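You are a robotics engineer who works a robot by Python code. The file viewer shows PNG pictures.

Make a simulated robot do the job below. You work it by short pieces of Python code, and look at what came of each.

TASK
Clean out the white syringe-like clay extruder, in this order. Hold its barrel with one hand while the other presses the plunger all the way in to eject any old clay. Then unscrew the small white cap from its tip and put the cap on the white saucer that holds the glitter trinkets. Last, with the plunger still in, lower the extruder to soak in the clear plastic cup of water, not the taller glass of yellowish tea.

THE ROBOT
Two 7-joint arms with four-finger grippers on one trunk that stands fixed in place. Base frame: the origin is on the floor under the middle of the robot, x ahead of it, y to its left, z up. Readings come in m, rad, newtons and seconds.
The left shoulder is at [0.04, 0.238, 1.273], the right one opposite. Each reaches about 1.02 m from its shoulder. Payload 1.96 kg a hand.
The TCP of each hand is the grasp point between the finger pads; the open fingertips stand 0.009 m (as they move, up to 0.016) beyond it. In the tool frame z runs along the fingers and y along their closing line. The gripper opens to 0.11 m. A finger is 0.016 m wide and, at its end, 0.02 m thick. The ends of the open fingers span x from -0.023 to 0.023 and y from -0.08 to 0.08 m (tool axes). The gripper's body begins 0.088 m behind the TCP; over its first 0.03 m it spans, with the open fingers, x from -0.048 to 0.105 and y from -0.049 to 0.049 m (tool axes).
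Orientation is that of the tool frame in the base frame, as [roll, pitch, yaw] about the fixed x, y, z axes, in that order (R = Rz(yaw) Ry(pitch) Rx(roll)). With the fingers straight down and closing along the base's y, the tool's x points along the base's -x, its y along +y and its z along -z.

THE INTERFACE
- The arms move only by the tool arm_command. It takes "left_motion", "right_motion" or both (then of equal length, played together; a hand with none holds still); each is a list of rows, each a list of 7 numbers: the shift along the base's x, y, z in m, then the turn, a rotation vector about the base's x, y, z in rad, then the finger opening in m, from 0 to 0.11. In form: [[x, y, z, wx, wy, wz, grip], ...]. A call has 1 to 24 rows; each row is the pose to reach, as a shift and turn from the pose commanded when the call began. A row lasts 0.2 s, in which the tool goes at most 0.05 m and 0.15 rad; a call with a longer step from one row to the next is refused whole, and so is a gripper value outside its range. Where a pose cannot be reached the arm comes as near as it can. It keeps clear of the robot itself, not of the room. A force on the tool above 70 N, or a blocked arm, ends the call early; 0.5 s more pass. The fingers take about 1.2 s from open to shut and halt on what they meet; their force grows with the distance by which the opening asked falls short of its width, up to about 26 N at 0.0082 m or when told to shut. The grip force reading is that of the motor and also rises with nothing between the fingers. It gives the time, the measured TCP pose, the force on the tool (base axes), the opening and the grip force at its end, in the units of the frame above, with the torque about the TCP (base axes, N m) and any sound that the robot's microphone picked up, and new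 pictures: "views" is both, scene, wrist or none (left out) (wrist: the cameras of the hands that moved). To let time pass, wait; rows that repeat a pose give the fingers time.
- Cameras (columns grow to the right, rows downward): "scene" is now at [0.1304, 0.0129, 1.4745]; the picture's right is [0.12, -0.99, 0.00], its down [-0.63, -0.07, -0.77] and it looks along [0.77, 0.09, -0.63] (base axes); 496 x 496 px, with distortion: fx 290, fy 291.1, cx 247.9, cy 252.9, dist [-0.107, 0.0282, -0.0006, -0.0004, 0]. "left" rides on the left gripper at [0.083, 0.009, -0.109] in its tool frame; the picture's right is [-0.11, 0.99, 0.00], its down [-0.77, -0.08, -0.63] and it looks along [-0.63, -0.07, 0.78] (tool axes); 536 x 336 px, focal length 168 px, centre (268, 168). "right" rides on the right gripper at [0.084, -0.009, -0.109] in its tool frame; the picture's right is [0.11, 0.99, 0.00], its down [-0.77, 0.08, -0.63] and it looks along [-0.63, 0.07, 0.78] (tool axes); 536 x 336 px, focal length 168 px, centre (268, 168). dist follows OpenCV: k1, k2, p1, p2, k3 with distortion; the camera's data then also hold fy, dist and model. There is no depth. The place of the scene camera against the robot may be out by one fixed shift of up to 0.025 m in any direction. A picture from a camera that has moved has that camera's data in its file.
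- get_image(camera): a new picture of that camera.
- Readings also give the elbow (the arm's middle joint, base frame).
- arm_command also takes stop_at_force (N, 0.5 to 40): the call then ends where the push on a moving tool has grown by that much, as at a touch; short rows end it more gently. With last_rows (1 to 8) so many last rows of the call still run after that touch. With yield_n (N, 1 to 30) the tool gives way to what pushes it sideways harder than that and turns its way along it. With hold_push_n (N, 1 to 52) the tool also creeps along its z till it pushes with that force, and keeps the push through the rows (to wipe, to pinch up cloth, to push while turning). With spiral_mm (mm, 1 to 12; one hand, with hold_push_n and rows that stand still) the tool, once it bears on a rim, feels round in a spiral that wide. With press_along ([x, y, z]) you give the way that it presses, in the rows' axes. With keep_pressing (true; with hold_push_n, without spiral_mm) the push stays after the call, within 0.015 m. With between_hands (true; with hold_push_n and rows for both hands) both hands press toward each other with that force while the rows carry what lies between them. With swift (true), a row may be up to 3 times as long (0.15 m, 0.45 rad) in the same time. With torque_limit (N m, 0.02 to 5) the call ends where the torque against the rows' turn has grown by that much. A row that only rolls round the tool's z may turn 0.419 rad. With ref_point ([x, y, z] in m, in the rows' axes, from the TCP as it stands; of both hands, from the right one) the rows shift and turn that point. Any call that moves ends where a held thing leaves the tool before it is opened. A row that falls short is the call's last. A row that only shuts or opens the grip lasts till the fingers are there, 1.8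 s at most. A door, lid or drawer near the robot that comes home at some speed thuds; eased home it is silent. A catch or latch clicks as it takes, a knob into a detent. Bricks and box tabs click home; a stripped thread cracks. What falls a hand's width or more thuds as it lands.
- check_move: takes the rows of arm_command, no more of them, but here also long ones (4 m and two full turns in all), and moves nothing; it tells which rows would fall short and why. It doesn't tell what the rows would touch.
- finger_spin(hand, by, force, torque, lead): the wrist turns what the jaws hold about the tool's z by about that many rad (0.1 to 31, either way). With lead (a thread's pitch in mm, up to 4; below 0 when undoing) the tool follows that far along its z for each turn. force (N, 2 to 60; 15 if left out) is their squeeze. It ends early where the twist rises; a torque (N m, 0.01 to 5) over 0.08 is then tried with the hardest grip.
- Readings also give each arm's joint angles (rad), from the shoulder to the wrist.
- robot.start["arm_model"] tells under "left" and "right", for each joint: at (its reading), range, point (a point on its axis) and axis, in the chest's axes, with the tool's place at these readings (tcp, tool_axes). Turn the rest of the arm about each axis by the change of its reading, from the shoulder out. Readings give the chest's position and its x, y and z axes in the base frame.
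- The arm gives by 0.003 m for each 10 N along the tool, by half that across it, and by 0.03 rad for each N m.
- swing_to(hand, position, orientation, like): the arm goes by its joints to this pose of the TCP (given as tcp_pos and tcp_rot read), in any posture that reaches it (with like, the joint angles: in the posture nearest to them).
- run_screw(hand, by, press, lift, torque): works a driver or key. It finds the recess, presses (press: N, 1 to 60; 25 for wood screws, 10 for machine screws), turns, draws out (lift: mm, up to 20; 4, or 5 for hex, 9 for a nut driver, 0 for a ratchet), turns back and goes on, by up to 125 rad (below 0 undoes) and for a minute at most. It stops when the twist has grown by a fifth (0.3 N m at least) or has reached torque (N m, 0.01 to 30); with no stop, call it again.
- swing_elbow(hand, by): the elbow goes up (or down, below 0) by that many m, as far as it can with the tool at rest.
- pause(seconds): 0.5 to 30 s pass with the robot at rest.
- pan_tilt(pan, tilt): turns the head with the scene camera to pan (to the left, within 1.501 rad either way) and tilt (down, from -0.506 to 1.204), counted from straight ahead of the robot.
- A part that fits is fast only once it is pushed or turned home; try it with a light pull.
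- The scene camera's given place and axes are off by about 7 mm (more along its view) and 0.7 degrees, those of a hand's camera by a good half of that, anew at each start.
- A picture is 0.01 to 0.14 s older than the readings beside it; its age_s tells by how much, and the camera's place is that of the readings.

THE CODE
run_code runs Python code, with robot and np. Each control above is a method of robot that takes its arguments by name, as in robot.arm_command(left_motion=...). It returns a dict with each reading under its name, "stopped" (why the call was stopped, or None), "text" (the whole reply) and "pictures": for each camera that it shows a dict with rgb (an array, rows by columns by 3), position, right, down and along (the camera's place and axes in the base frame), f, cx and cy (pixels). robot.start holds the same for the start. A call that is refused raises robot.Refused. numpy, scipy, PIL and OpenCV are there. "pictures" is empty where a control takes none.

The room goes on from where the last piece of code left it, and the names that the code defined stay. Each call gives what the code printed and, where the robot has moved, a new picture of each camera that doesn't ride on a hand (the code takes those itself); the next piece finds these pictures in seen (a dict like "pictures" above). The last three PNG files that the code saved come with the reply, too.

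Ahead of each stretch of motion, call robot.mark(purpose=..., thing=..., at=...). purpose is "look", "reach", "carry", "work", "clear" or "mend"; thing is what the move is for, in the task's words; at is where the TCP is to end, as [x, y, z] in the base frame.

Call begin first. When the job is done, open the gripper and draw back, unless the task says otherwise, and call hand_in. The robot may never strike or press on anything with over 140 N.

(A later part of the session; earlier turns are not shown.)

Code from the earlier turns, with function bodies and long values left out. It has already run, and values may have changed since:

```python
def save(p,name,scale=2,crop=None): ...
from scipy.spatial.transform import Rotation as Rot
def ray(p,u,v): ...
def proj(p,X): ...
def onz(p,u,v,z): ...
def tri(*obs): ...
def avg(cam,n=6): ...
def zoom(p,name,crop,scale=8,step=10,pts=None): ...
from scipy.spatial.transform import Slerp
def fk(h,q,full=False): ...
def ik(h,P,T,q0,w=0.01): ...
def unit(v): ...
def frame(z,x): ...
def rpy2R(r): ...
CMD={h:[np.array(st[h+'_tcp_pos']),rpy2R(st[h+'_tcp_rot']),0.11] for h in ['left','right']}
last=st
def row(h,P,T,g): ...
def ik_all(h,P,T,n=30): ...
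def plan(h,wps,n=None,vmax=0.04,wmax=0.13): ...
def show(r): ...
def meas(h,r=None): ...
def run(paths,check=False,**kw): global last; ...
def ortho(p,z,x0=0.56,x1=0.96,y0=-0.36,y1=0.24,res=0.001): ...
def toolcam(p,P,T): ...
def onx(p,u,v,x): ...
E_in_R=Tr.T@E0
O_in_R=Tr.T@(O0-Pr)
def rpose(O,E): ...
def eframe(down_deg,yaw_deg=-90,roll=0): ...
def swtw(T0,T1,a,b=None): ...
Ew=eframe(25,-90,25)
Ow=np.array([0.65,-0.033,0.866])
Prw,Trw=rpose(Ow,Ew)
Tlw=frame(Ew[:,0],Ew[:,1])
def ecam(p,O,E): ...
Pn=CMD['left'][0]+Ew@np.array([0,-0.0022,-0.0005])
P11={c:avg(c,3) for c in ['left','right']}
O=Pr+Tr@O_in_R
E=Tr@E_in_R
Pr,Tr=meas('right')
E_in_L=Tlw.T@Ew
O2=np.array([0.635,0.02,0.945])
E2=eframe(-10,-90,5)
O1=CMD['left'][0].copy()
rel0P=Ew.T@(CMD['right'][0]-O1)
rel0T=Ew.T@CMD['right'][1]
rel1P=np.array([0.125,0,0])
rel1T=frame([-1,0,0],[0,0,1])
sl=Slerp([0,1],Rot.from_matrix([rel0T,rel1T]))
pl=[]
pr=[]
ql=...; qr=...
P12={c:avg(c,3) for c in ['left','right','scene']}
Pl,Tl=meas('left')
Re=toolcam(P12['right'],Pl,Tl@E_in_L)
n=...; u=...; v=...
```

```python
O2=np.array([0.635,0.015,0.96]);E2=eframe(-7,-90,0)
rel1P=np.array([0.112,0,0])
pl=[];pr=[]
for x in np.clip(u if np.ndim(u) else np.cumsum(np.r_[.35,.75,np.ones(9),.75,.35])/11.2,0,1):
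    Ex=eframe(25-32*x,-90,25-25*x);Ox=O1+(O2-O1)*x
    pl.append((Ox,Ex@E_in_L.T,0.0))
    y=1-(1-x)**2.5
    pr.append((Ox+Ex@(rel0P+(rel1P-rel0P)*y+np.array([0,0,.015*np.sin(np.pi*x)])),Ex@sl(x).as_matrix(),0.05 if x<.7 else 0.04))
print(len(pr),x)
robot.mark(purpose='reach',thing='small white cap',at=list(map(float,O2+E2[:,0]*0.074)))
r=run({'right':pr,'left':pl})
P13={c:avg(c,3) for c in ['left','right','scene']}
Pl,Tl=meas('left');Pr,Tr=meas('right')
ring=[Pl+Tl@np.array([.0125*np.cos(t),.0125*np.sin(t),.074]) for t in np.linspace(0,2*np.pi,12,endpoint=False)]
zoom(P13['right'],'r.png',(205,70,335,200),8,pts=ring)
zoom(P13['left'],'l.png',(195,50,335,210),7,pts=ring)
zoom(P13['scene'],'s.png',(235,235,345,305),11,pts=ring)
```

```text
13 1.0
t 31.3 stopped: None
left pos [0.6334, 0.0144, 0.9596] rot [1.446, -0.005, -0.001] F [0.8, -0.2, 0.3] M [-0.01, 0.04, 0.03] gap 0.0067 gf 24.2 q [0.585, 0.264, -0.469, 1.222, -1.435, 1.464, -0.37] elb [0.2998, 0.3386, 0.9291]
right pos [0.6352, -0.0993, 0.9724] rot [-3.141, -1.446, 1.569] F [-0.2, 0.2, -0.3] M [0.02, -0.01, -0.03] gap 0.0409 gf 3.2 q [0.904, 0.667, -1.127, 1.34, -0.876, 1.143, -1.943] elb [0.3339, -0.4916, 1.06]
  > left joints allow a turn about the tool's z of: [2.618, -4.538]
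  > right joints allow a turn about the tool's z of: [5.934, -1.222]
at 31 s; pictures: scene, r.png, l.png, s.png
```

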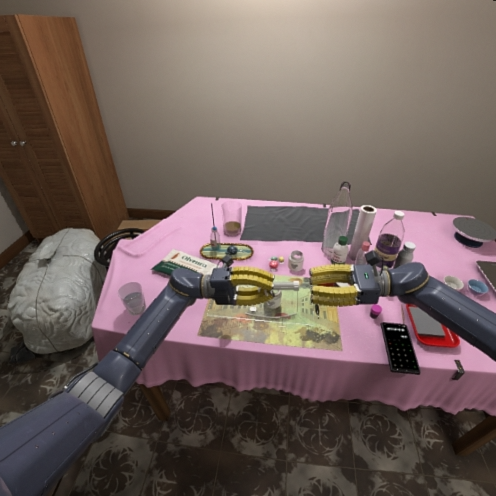

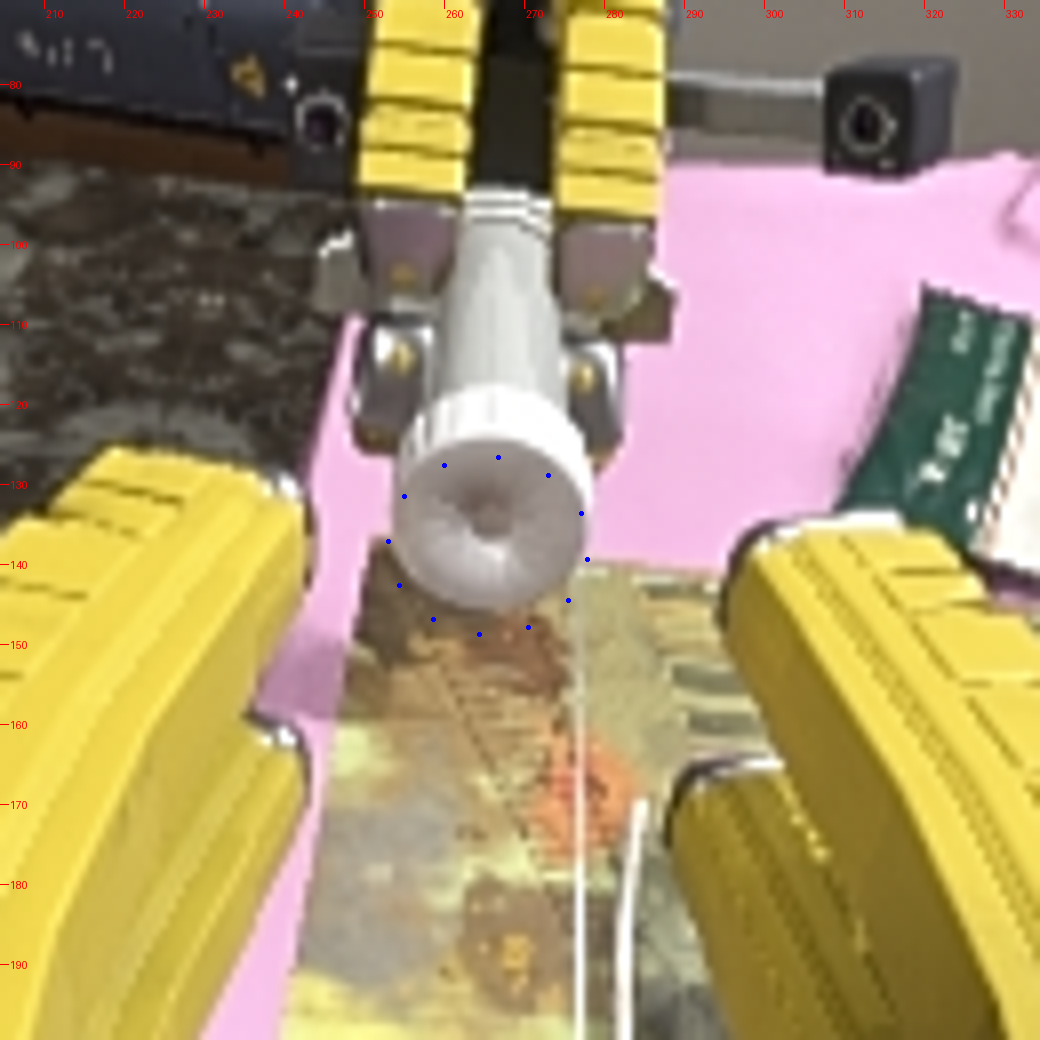

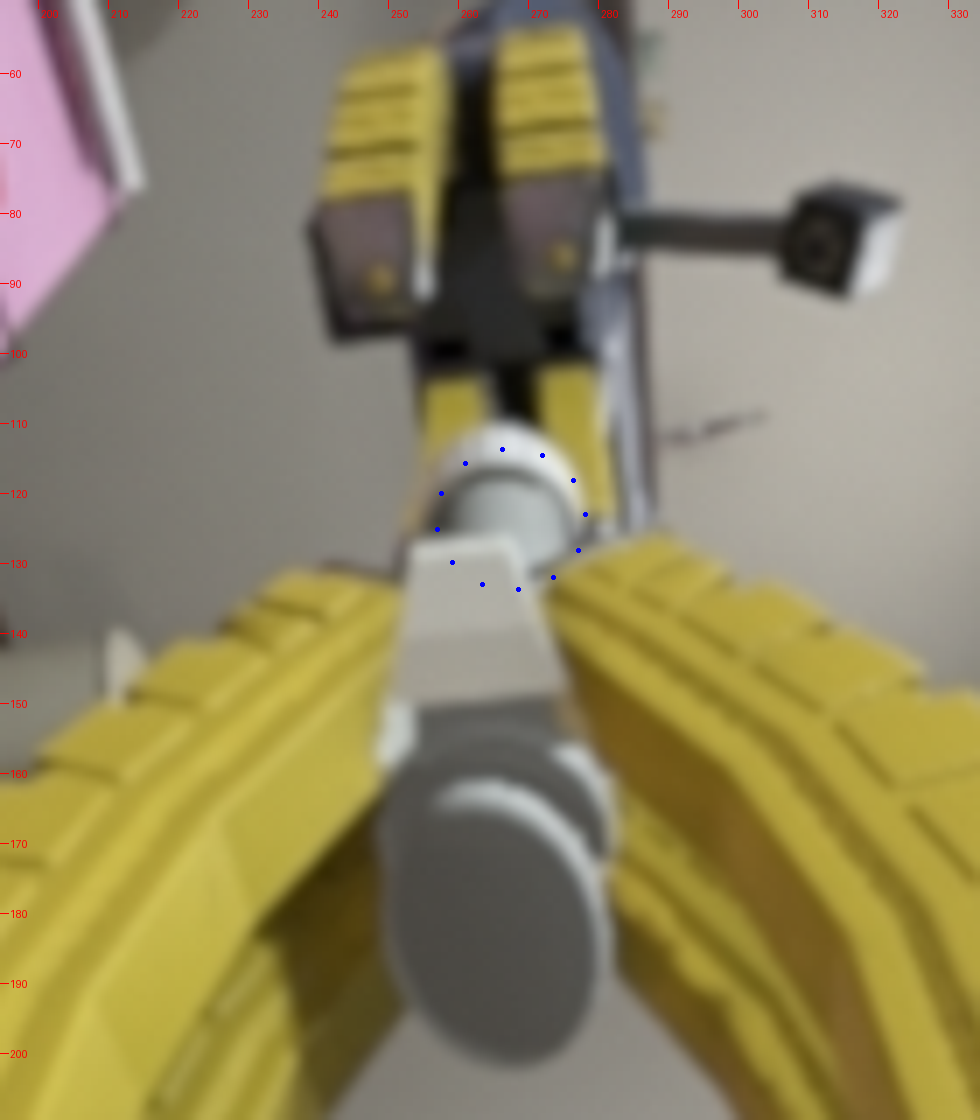

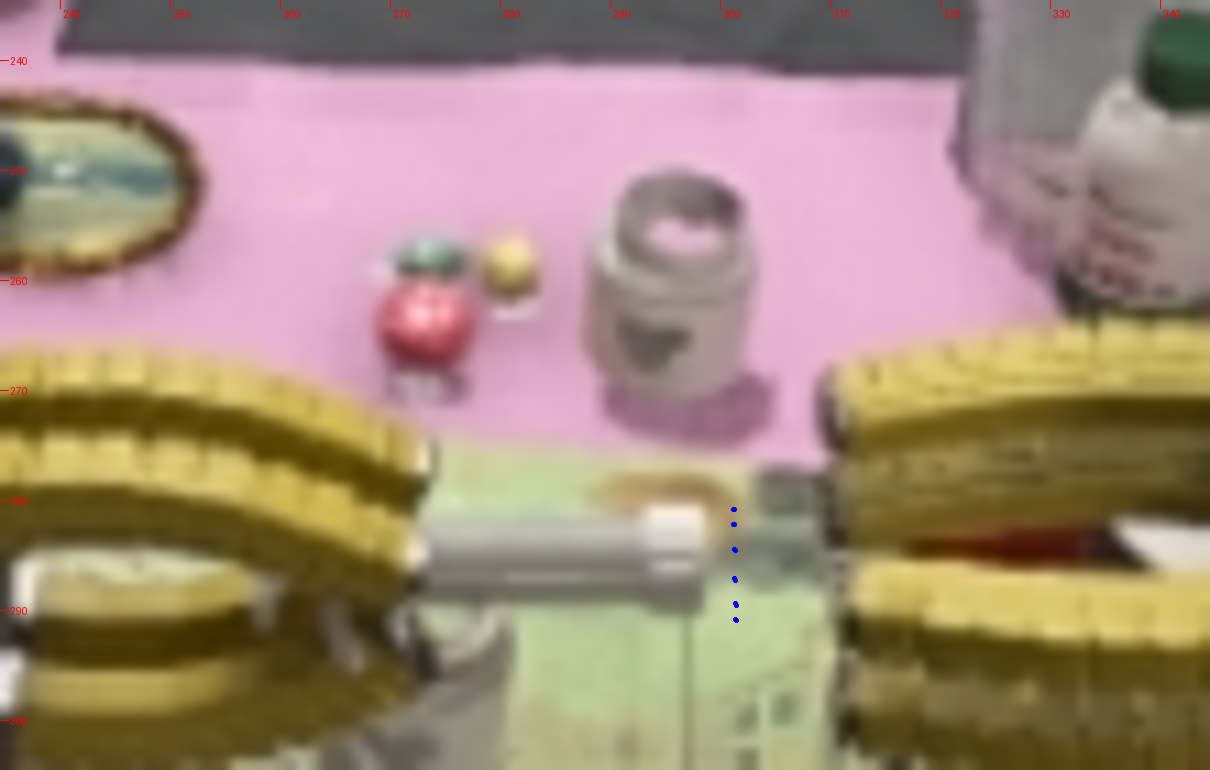

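```python
Lt=toolcam(P13['left'],Pl,Tl);Rt=toolcam(P13['right'],Pr,Tr)
print('right TCP in left frame',Tl.T@(Pr-Pl))
print('right screws in left frame',onz(Lt,249,89.3,.102),onz(Lt,275,86.3,.102),'cap',onz(Lt,266.6,124,.066))
print('left screws in right frame',[onz(Rt,u_,v_,.1055) for u_,v_ in [(255,104),(278.7,106.3),(254.5,114),(277.5,116.5)]])
print('cap in right frame',onz(Rt,265.8,135.2,.0425),'model',Tr.T@(Pl+Tl[:,2]*.074-Pr))
print('cap diameter',np.linalg.norm(onz(Rt,253.6,134,.0425)-onz(Rt,278,136,.0425)))
print('cmd-meas right',Tr.T@(CMD['right'][0]-Pr),'left',Tl.T@(CMD['left'][0]-Pl))
```

```text
right TCP in left frame [ 0.002  -0.0015  0.1144]
right screws in left frame [ 0.0332 -0.0186  0.102 ] [0.0332 0.0122 0.102 ] cap [ 0.0039 -0.0006  0.066 ]
left screws in right frame [array([ 0.0123, -0.0172,  0.1055]), array([0.0126, 0.0128, 0.1055]), array([-0.0006, -0.0171,  0.1055]), array([-0.0007,  0.0132,  0.1055])]
cap in right frame [ 0.0037 -0.002   0.0425] model [ 0.0015 -0.002   0.0404]
cap diameter 0.024515518066176075
cmd-meas right [ 0.0016 -0.0002  0.003 ] left [ 0.0016  0.0005 -0.0005]
at 31 s; pictures: none, as the robot has not moved
```

```python
Pc,Tc=CMD['right'][0].copy(),CMD['right'][1].copy()
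d=Tc@np.array([0.002,-0.0015,0.0415])
def rollT(T,a): return T@Rot.from_rotvec([0,0,a]).as_matrix()
fs=[.07,.22,.41,.6,.78,.93,1]
path=[(Pc+d*f,rollT(Tc,np.pi/2*f),0.036) for f in fs]
try:
    r=run({'right':path})
except robot.Refused as ex:
    print(ex)
    path=plan('right',[(Pc+d,rollT(Tc,np.pi/2),0.036)],n=13);r=run({'right':path})
P14={c:avg(c,3) for c in ['left','right','scene']}
Pl,Tl=meas('left');Pr,Tr=meas('right')
print('right TCP in left frame',Tl.T@(Pr-Pl))
ring=[Pr+Tr@np.array([.0122*np.cos(t),.0122*np.sin(t),0]) for t in np.linspace(0,2*np.pi,12,endpoint=False)]
zoom(P14['right'],'r.png',(205,70,335,200),8,pts=ring)
zoom(P14['left'],'l.png',(195,50,335,210),7,pts=ring)
zoom(P14['scene'],'s.png',(255,255,335,315),14,pts=ring)
```

```text
row 2 steps farther than a row can; nothing moved
t 34.5 stopped: None
left pos [0.6334, 0.0143, 0.9595] rot [1.446, -0.005, -0.001] F [-0.2, 0.6, -0.3] M [0.04, 0.0, -0.04] gap 0.0067 gf 24.4 q [0.585, 0.264, -0.469, 1.222, -1.436, 1.464, -0.37] elb [0.2998, 0.3386, 0.9291]
right pos [0.6341, -0.058, 0.9694] rot [-1.695, 0.002, 0.007] F [0.4, 1.0, -0.5] M [0.0, 0.03, -0.03] gap 0.0374 gf 3.3 q [1.077, 0.644, -1.461, 1.344, -0.538, 0.991, -0.511] elb [0.3703, -0.4784, 1.1005]
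  > right joints allow a turn about the tool's z of: [4.363, -2.793]
right TCP in left frame [0.0008 0.0008 0.073 ]
at 35 s; pictures: scene, r.png, l.png, s.png
```

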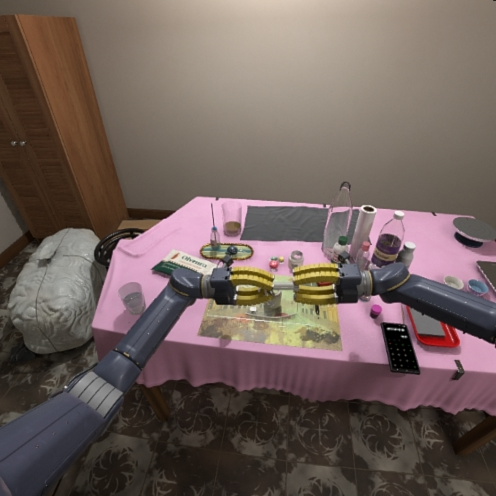

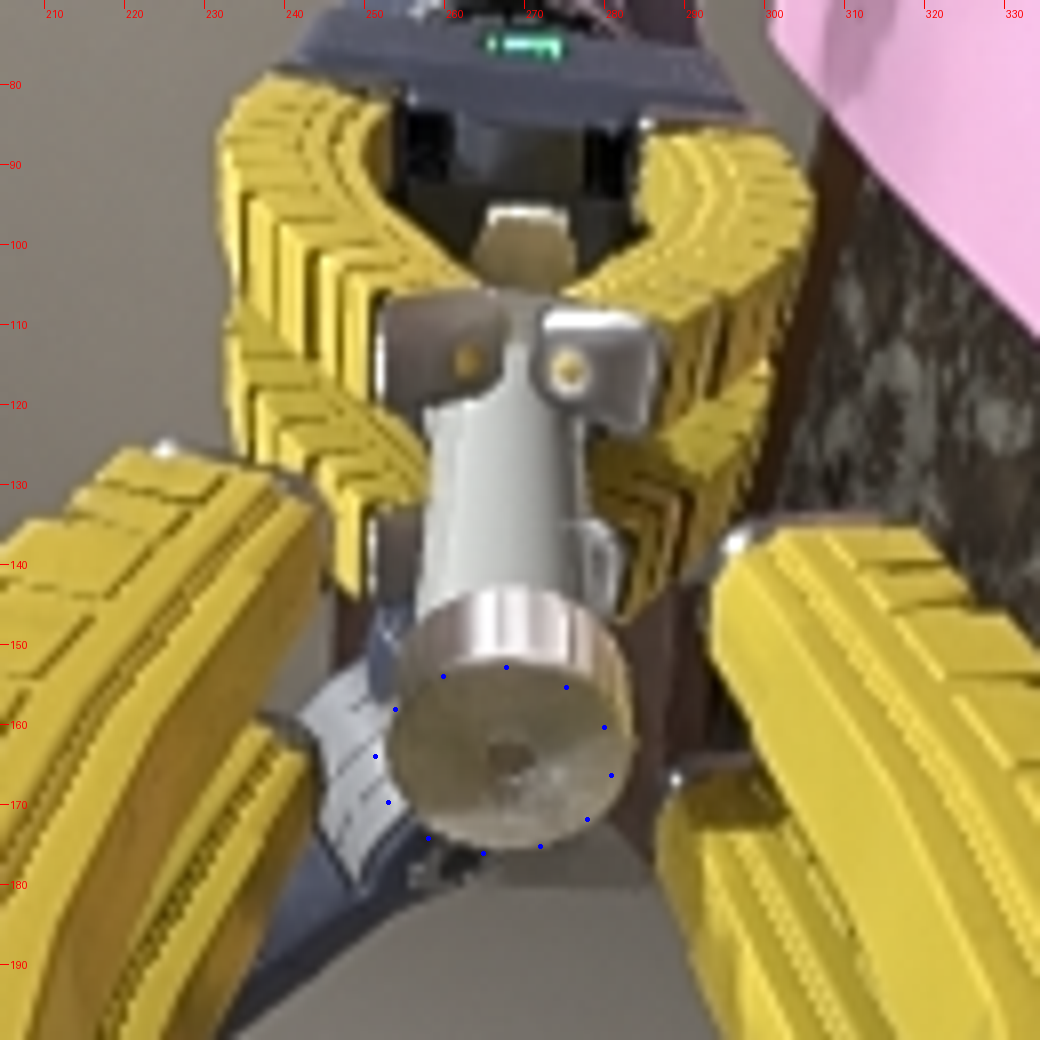

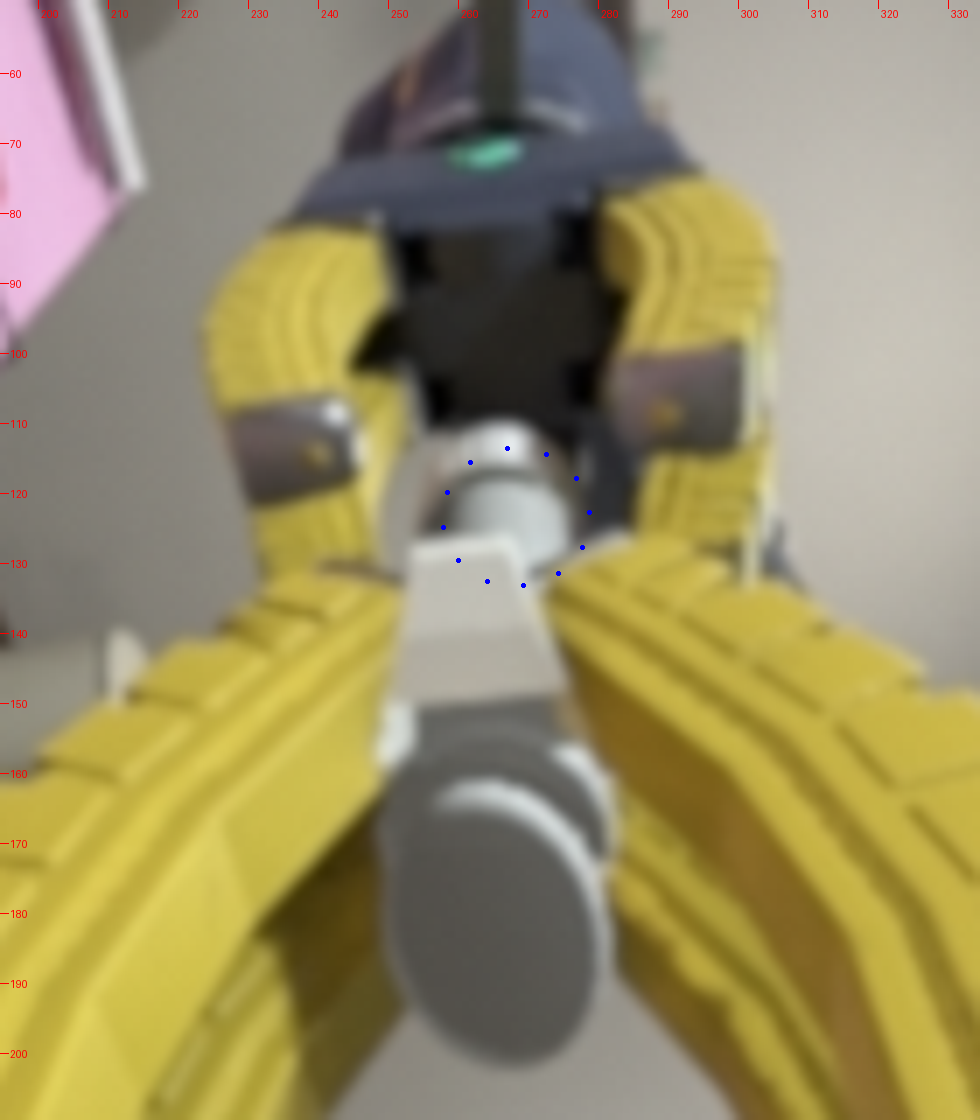

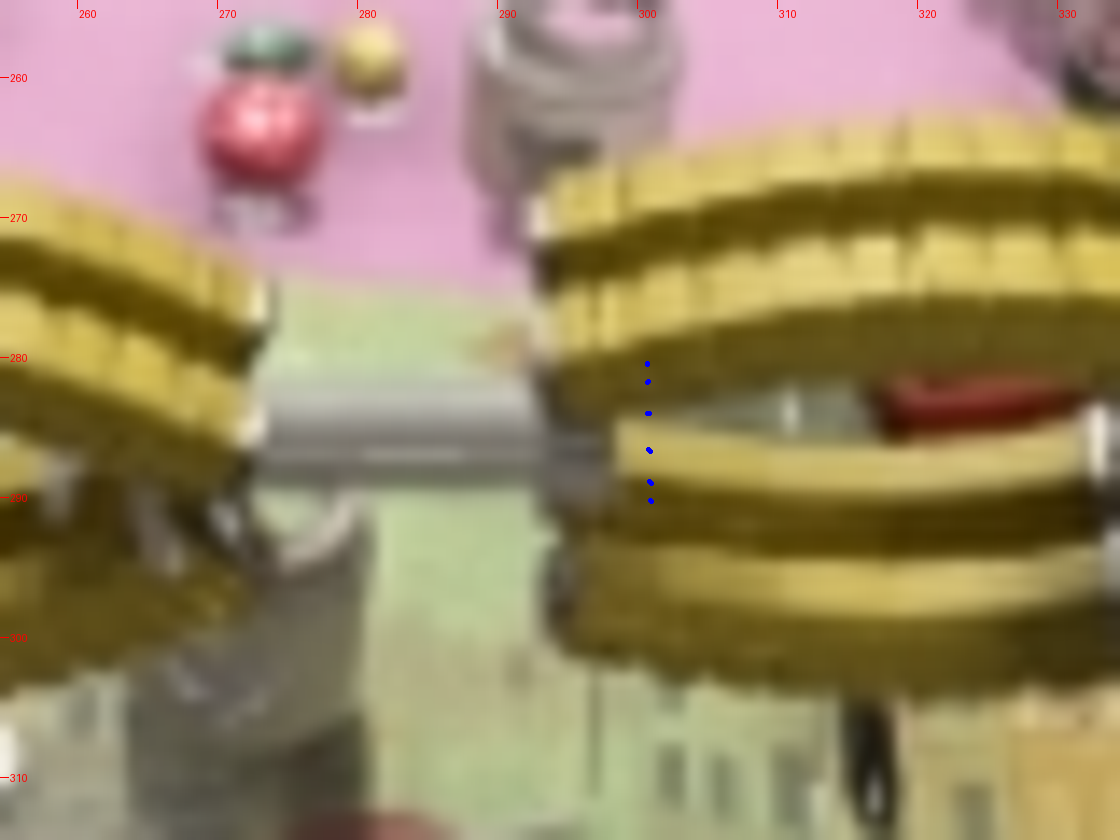

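```python
Pc,Tc=CMD['right'][0].copy(),CMD['right'][1].copy()
Pn=Pc+Tc@np.array([0.0,0.0018,0.001])
r=run({'right':[(Pn,Tc,0.03),(Pn,Tc,0.0)]})
def look3(tag):
    global Pl,Tl,Pr,Tr
    Q={c:avg(c,3) for c in ['left','right','scene']}
    Pl,Tl=meas('left');Pr,Tr=meas('right')
    print('right TCP in left frame',Tl.T@(Pr-Pl))
    ring=[Pr+Tr@np.array([.0122*np.cos(t),.0122*np.sin(t),0]) for t in np.linspace(0,2*np.pi,12,endpoint=False)]
    zoom(Q['right'],'r.png',(205,70,335,200),8,pts=ring)
    zoom(Q['left'],'l.png',(195,50,335,210),7)
    zoom(Q['scene'],'s.png',(245,255,325,315),14)
    globals()[tag]=Q
look3('P15')
```

```text
t 35.5 stopped: None
left pos [0.6338, 0.0145, 0.9593] rot [1.45, -0.003, 0.003] F [1.3, -0.1, -1.8] M [0.03, 0.05, 0.09] gap 0.0067 gf 24.7 q [0.583, 0.264, -0.468, 1.223, -1.436, 1.461, -0.367] elb [0.3012, 0.339, 0.9275]
right pos [0.6354, -0.0567, 0.9685] rot [-1.695, 0.002, 0.009] F [-1.0, 0.7, 0.7] M [-0.01, -0.02, -0.01] gap 0.007 gf 27.3 q [1.075, 0.642, -1.459, 1.344, -0.538, 0.99, -0.513] elb [0.3687, -0.4732, 1.1007]
  > right joints allow a turn about the tool's z of: [4.363, -2.793]
right TCP in left frame [0.0014 0.0005 0.0718]
at 35 s; pictures: scene, r.png, l.png, s.png
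```

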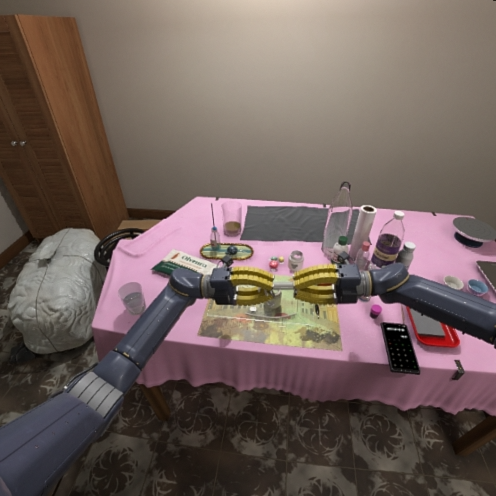

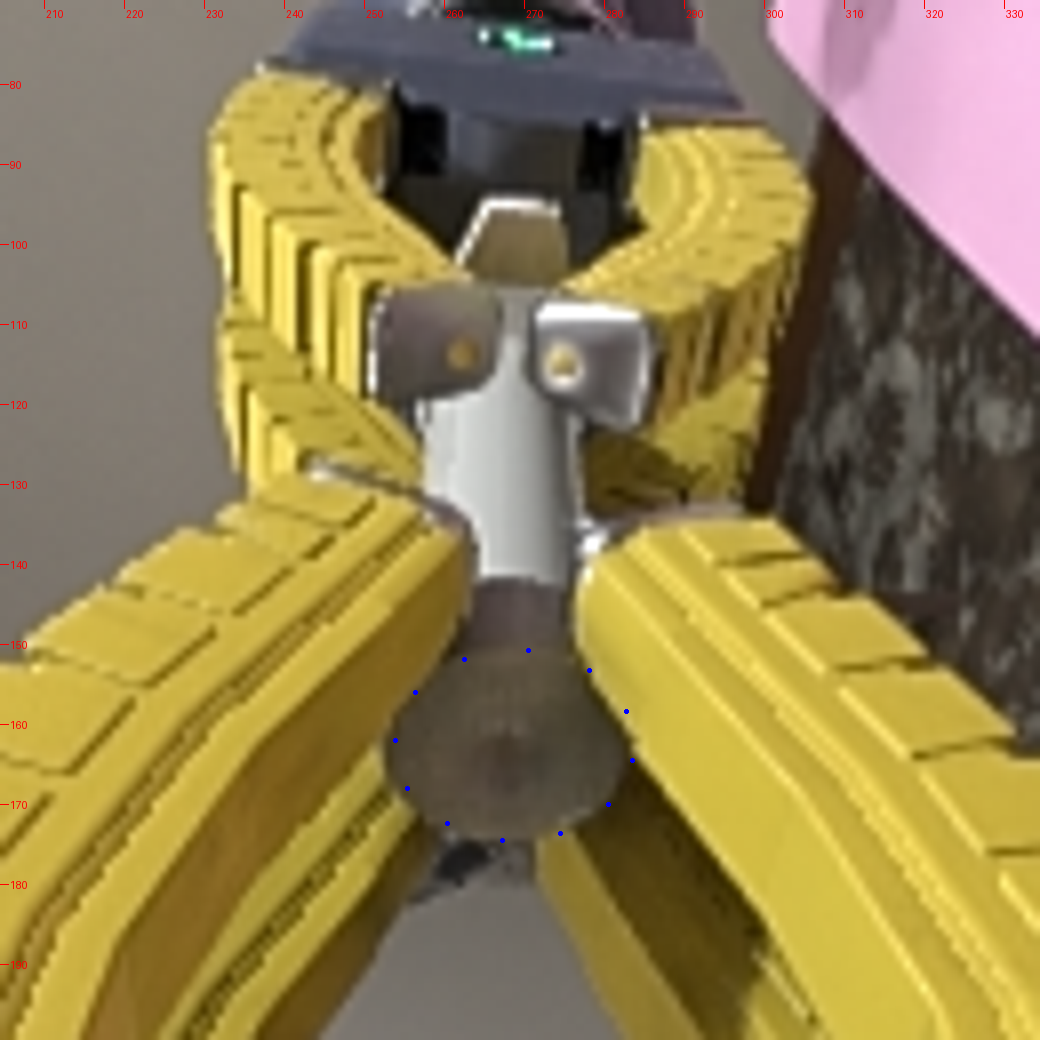

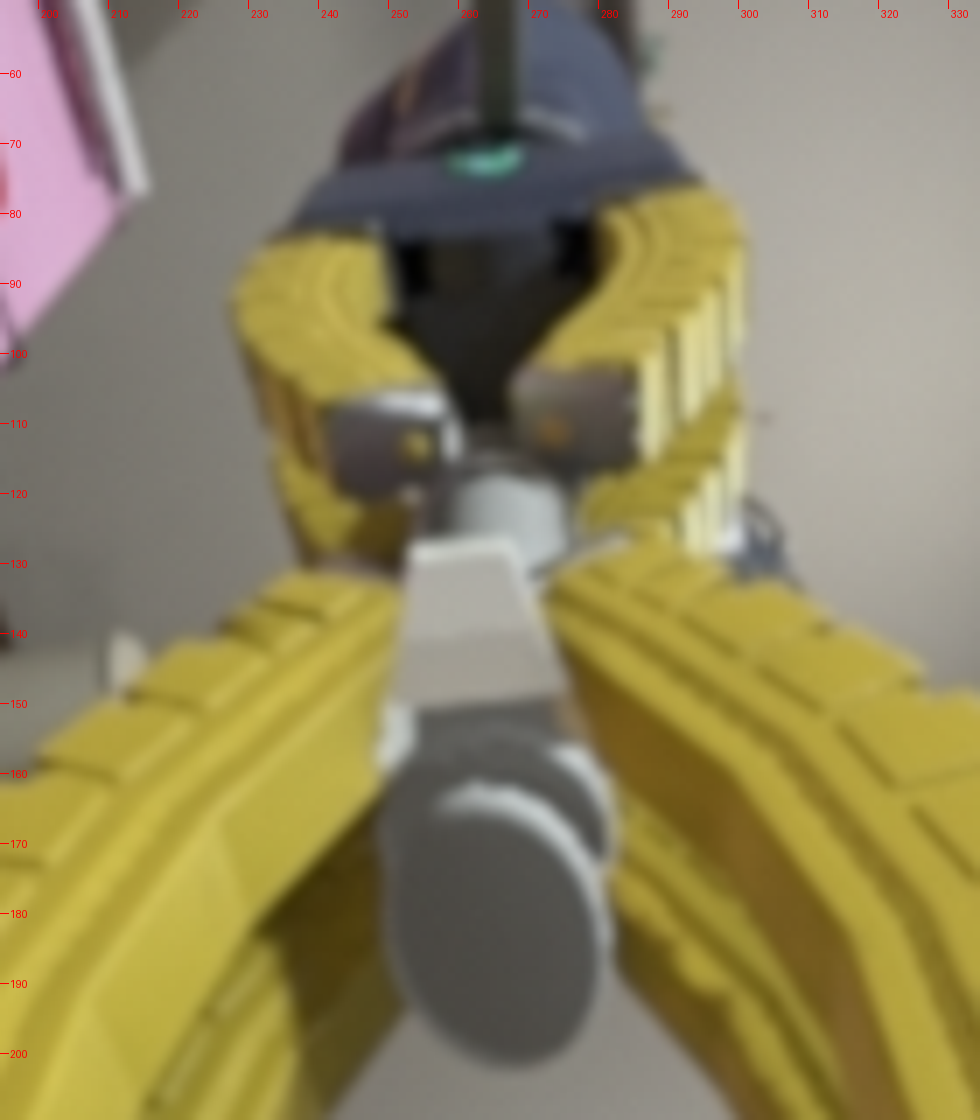

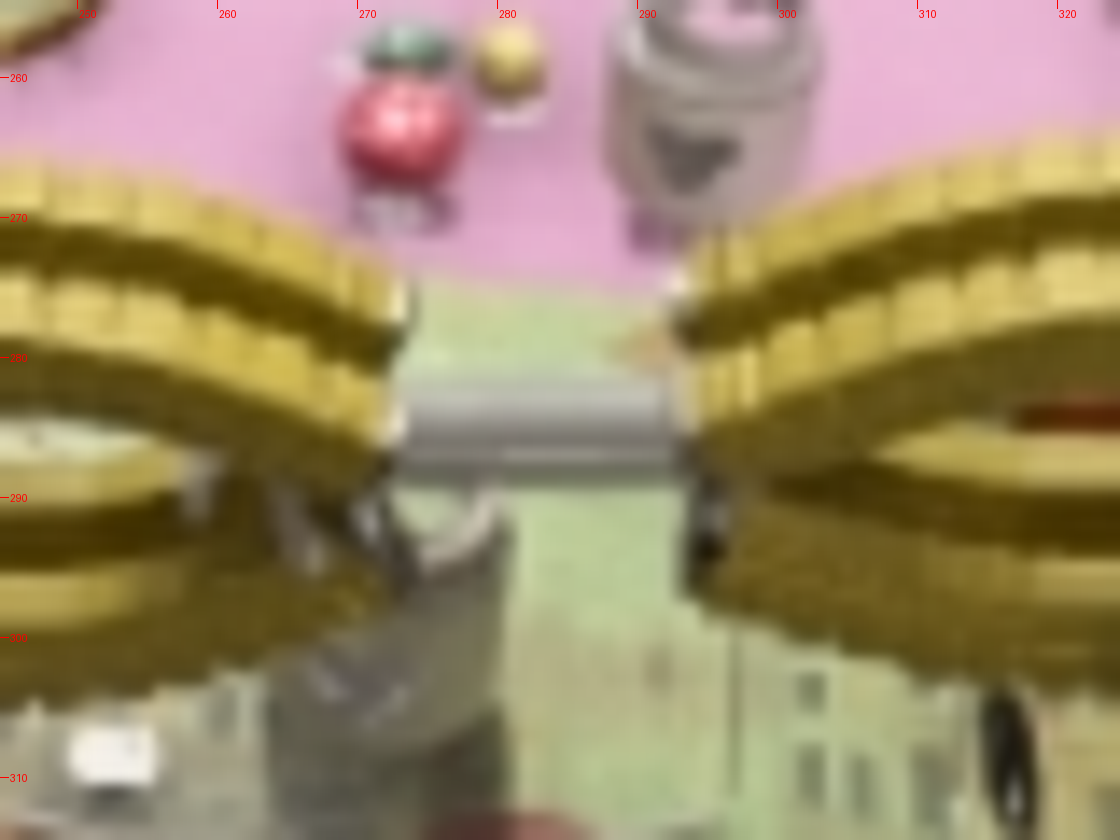

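```python
Pc,Tc=CMD['right'][0].copy(),CMD['right'][1].copy()
robot.mark(purpose='work',thing='small white cap',at=list(map(float,Pc)))
r=run({'right':[(Pc,rollT(Tc,-a),0.0) for a in [.06,.16,.3,.5,.75,.95]]},torque_limit=0.7)
look3('P16')
```

```text
t 37.2 stopped: None
left pos [0.6335, 0.0147, 0.9593] rot [1.452, -0.005, 0.002] F [0.2, 0.3, -2.4] M [0.05, -0.02, 0.07] gap 0.0067 gf 23.9 q [0.585, 0.265, -0.469, 1.222, -1.436, 1.463, -0.368] elb [0.3024, 0.3415, 0.9298]
right pos [0.6349, -0.0569, 0.968] rot [-1.786, -0.935, 0.178] F [-1.1, 0.3, 1.7] M [0.05, 0.0, -0.01] gap 0.007 gf 26.6 q [0.96, 0.625, -1.246, 1.351, -0.777, 1.033, -1.323] elb [0.3553, -0.473, 1.0645]
  > right joints allow a turn about the tool's z of: [5.236, -1.745]
right TCP in left frame [0.0013 0.0001 0.0721]
at 37 s; pictures: scene, r.png, l.png, s.png
```

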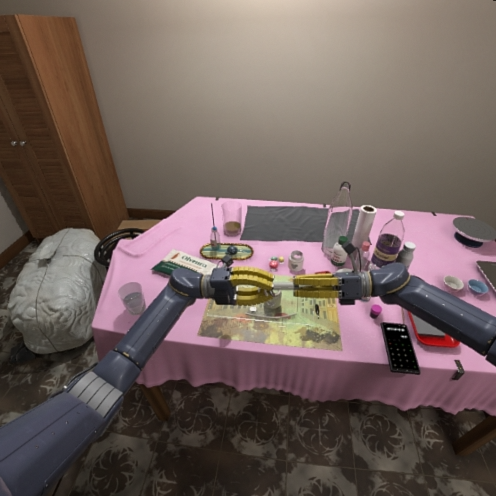

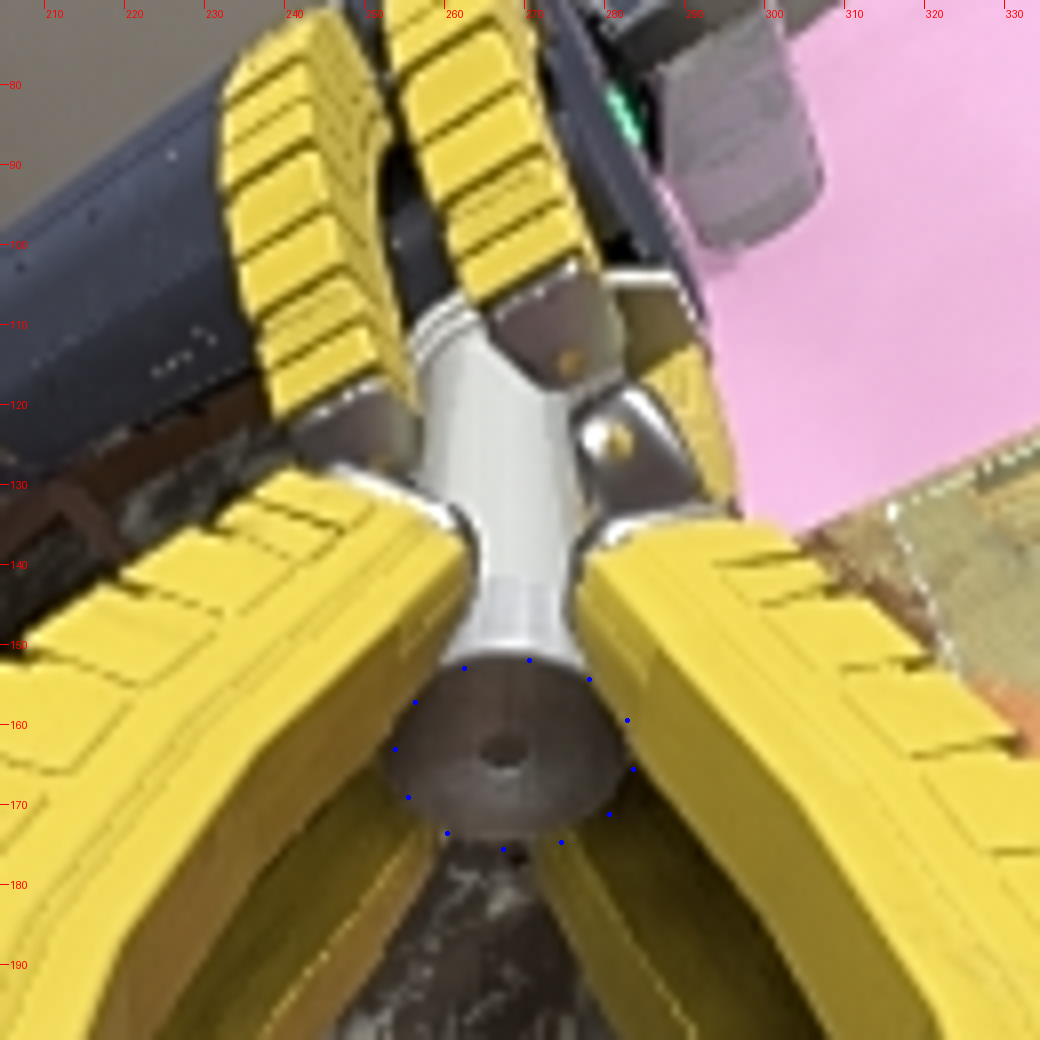

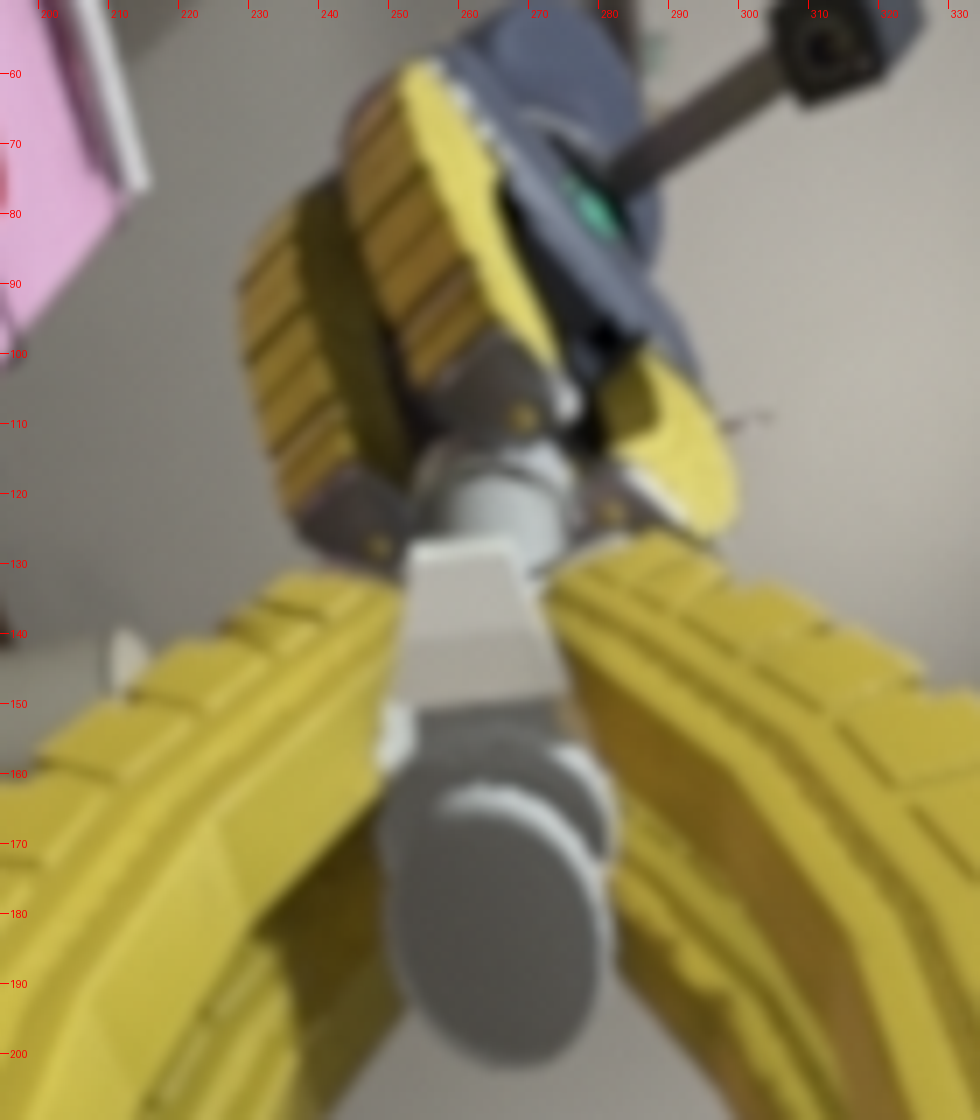

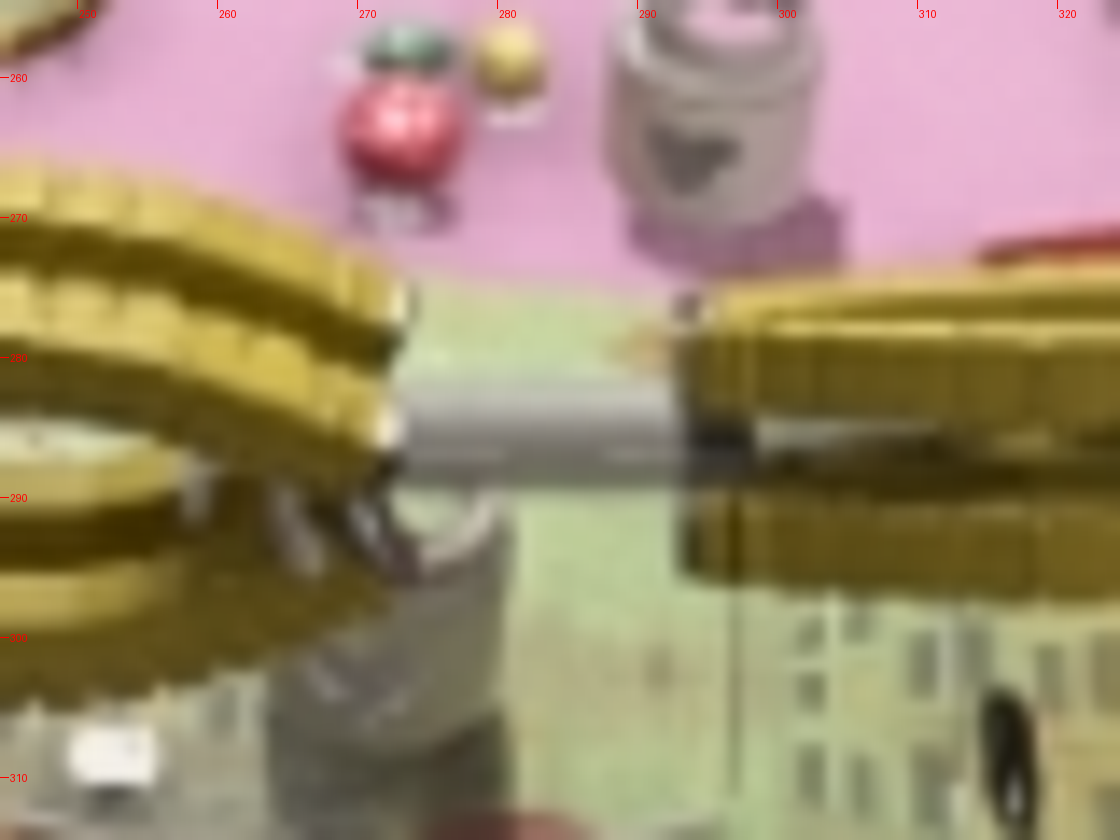

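```python
r=robot.finger_spin(hand='right',by=-13,force=20,lead=-2.5);last=r;show(r)
look3('P17')
```

```text
t 57.5 stopped: it has come off its thread and is still held
left pos [0.6332, 0.0142, 0.9591] rot [1.449, -0.006, 0.003] F [1.1, -0.2, -1.4] M [0.08, 0.02, 0.03] gap 0.0067 gf 23.7 q [0.583, 0.264, -0.469, 1.223, -1.436, 1.461, -0.367] elb [0.302, 0.3395, 0.9283]
right pos [0.6334, -0.0642, 0.9679] rot [1.746, -0.781, 3.019] F [-0.2, 0.5, 0.7] M [0.02, -0.03, 0.03] gap 0.007 gf 27.4 q [0.768, 0.548, -0.86, 1.353, -1.19, 1.216, -2.576] elb [0.3256, -0.4482, 1.0051]
  > fingers rolled: -7.679
  > strokes: 3
  > stopped: it has come off its thread and is still held
right TCP in left frame [ 0.     -0.0008  0.0789]
at 58 s; pictures: scene, r.png, l.png, s.png
```

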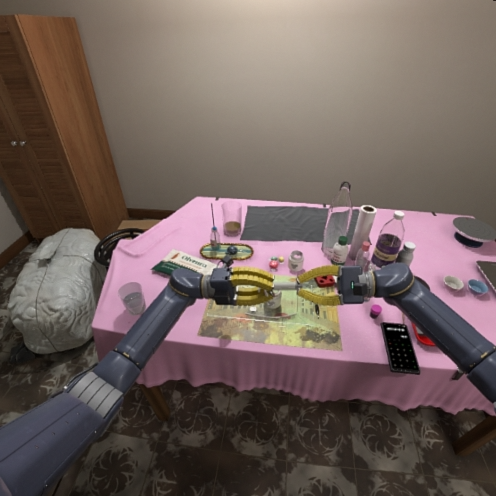

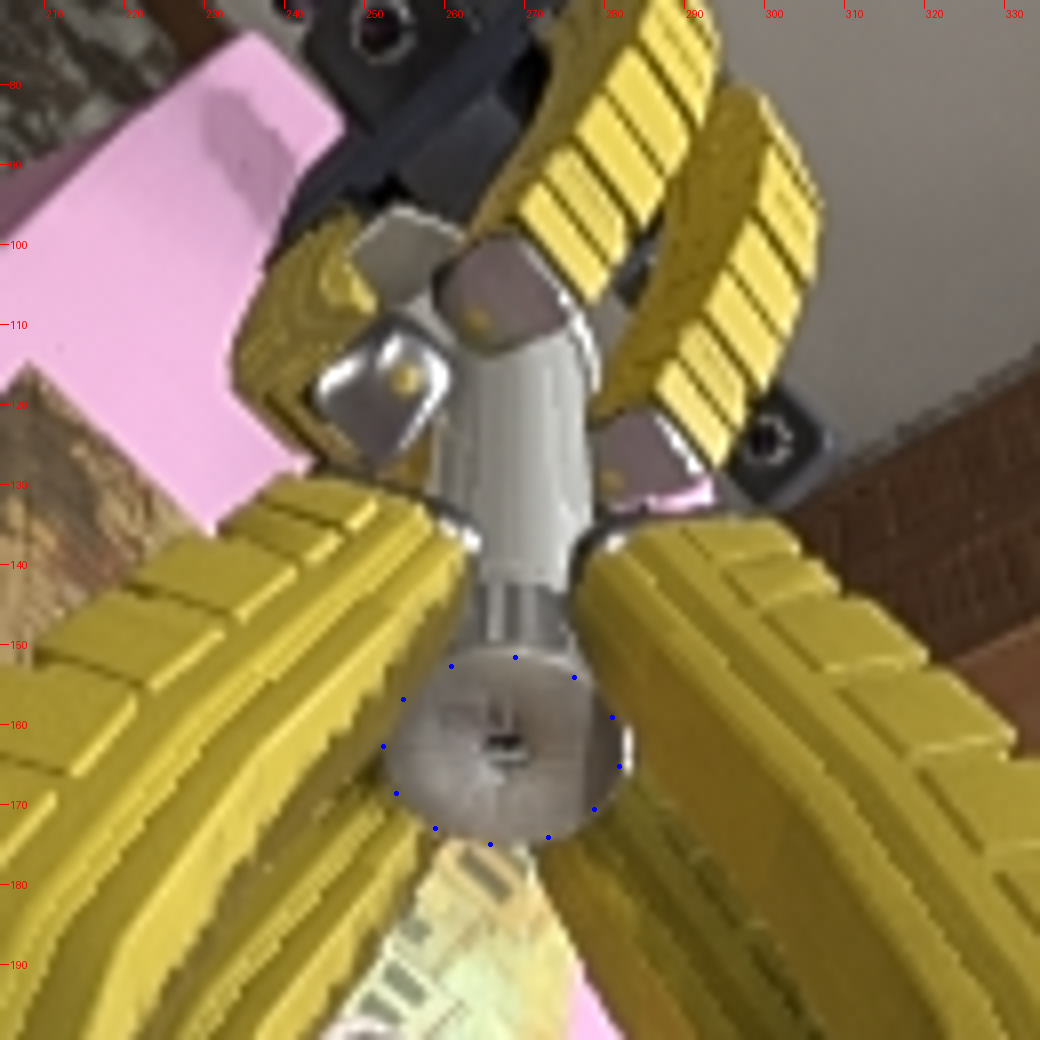

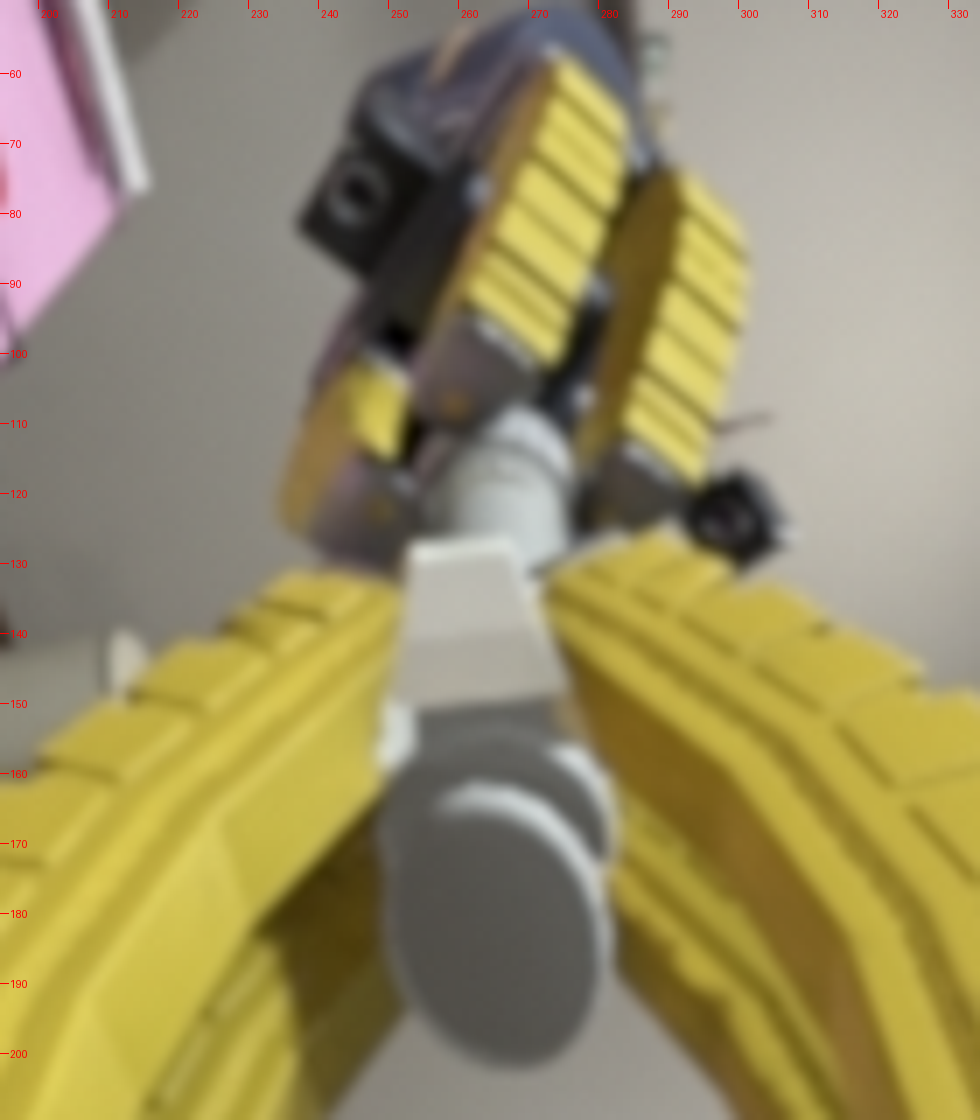

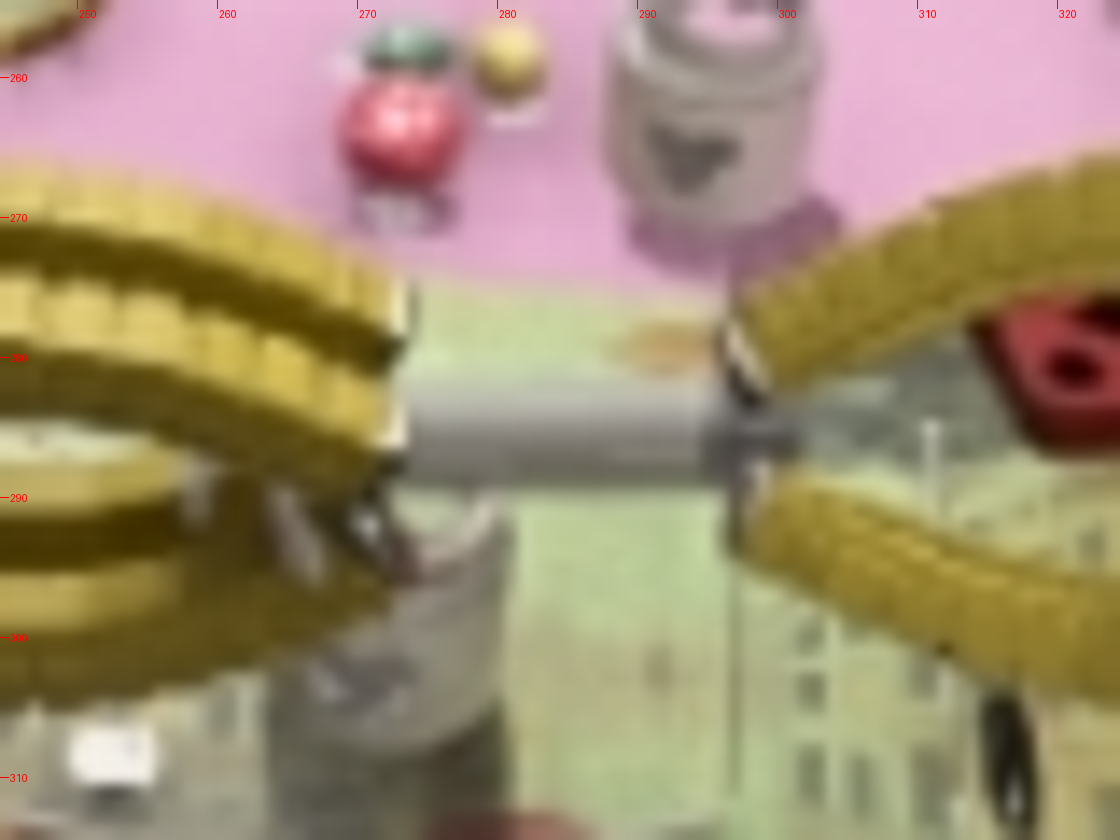

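```python
CMD['right']=[*meas('right'),0.0]
Pc,Tc=CMD['right'][0].copy(),CMD['right'][1].copy()
robot.mark(purpose='carry',thing='small white cap',at=[0.855,-0.235,0.79])
r=run({'right':[(Pc-Tc[:,2]*d,Tc,0.0) for d in [.002,.006,.011,.016,.021,.025]]},stop_at_force=5)
look3('P18')
```

```text
t 59.1 stopped: None
left pos [0.633, 0.0143, 0.9594] rot [1.448, -0.006, 0.001] F [0.1, 1.6, 0.1] M [0.01, -0.01, 0.01] gap 0.0067 gf 23.7 q [0.583, 0.264, -0.469, 1.223, -1.435, 1.463, -0.37] elb [0.3024, 0.3407, 0.9291]
right pos [0.6331, -0.0899, 0.9706] rot [1.746, -0.781, 3.019] F [0.3, 0.6, 0.0] M [0.01, 0.0, -0.02] gap 0.0068 gf 27.1 q [0.764, 0.585, -0.848, 1.351, -1.176, 1.257, -2.604] elb [0.3203, -0.4626, 1.0126]
  > right joints allow a turn about the tool's z of: [6.283, -0.349]
right TCP in left frame [ 0.0001 -0.0016  0.1048]
at 59 s; pictures: scene, r.png, l.png, s.png
```

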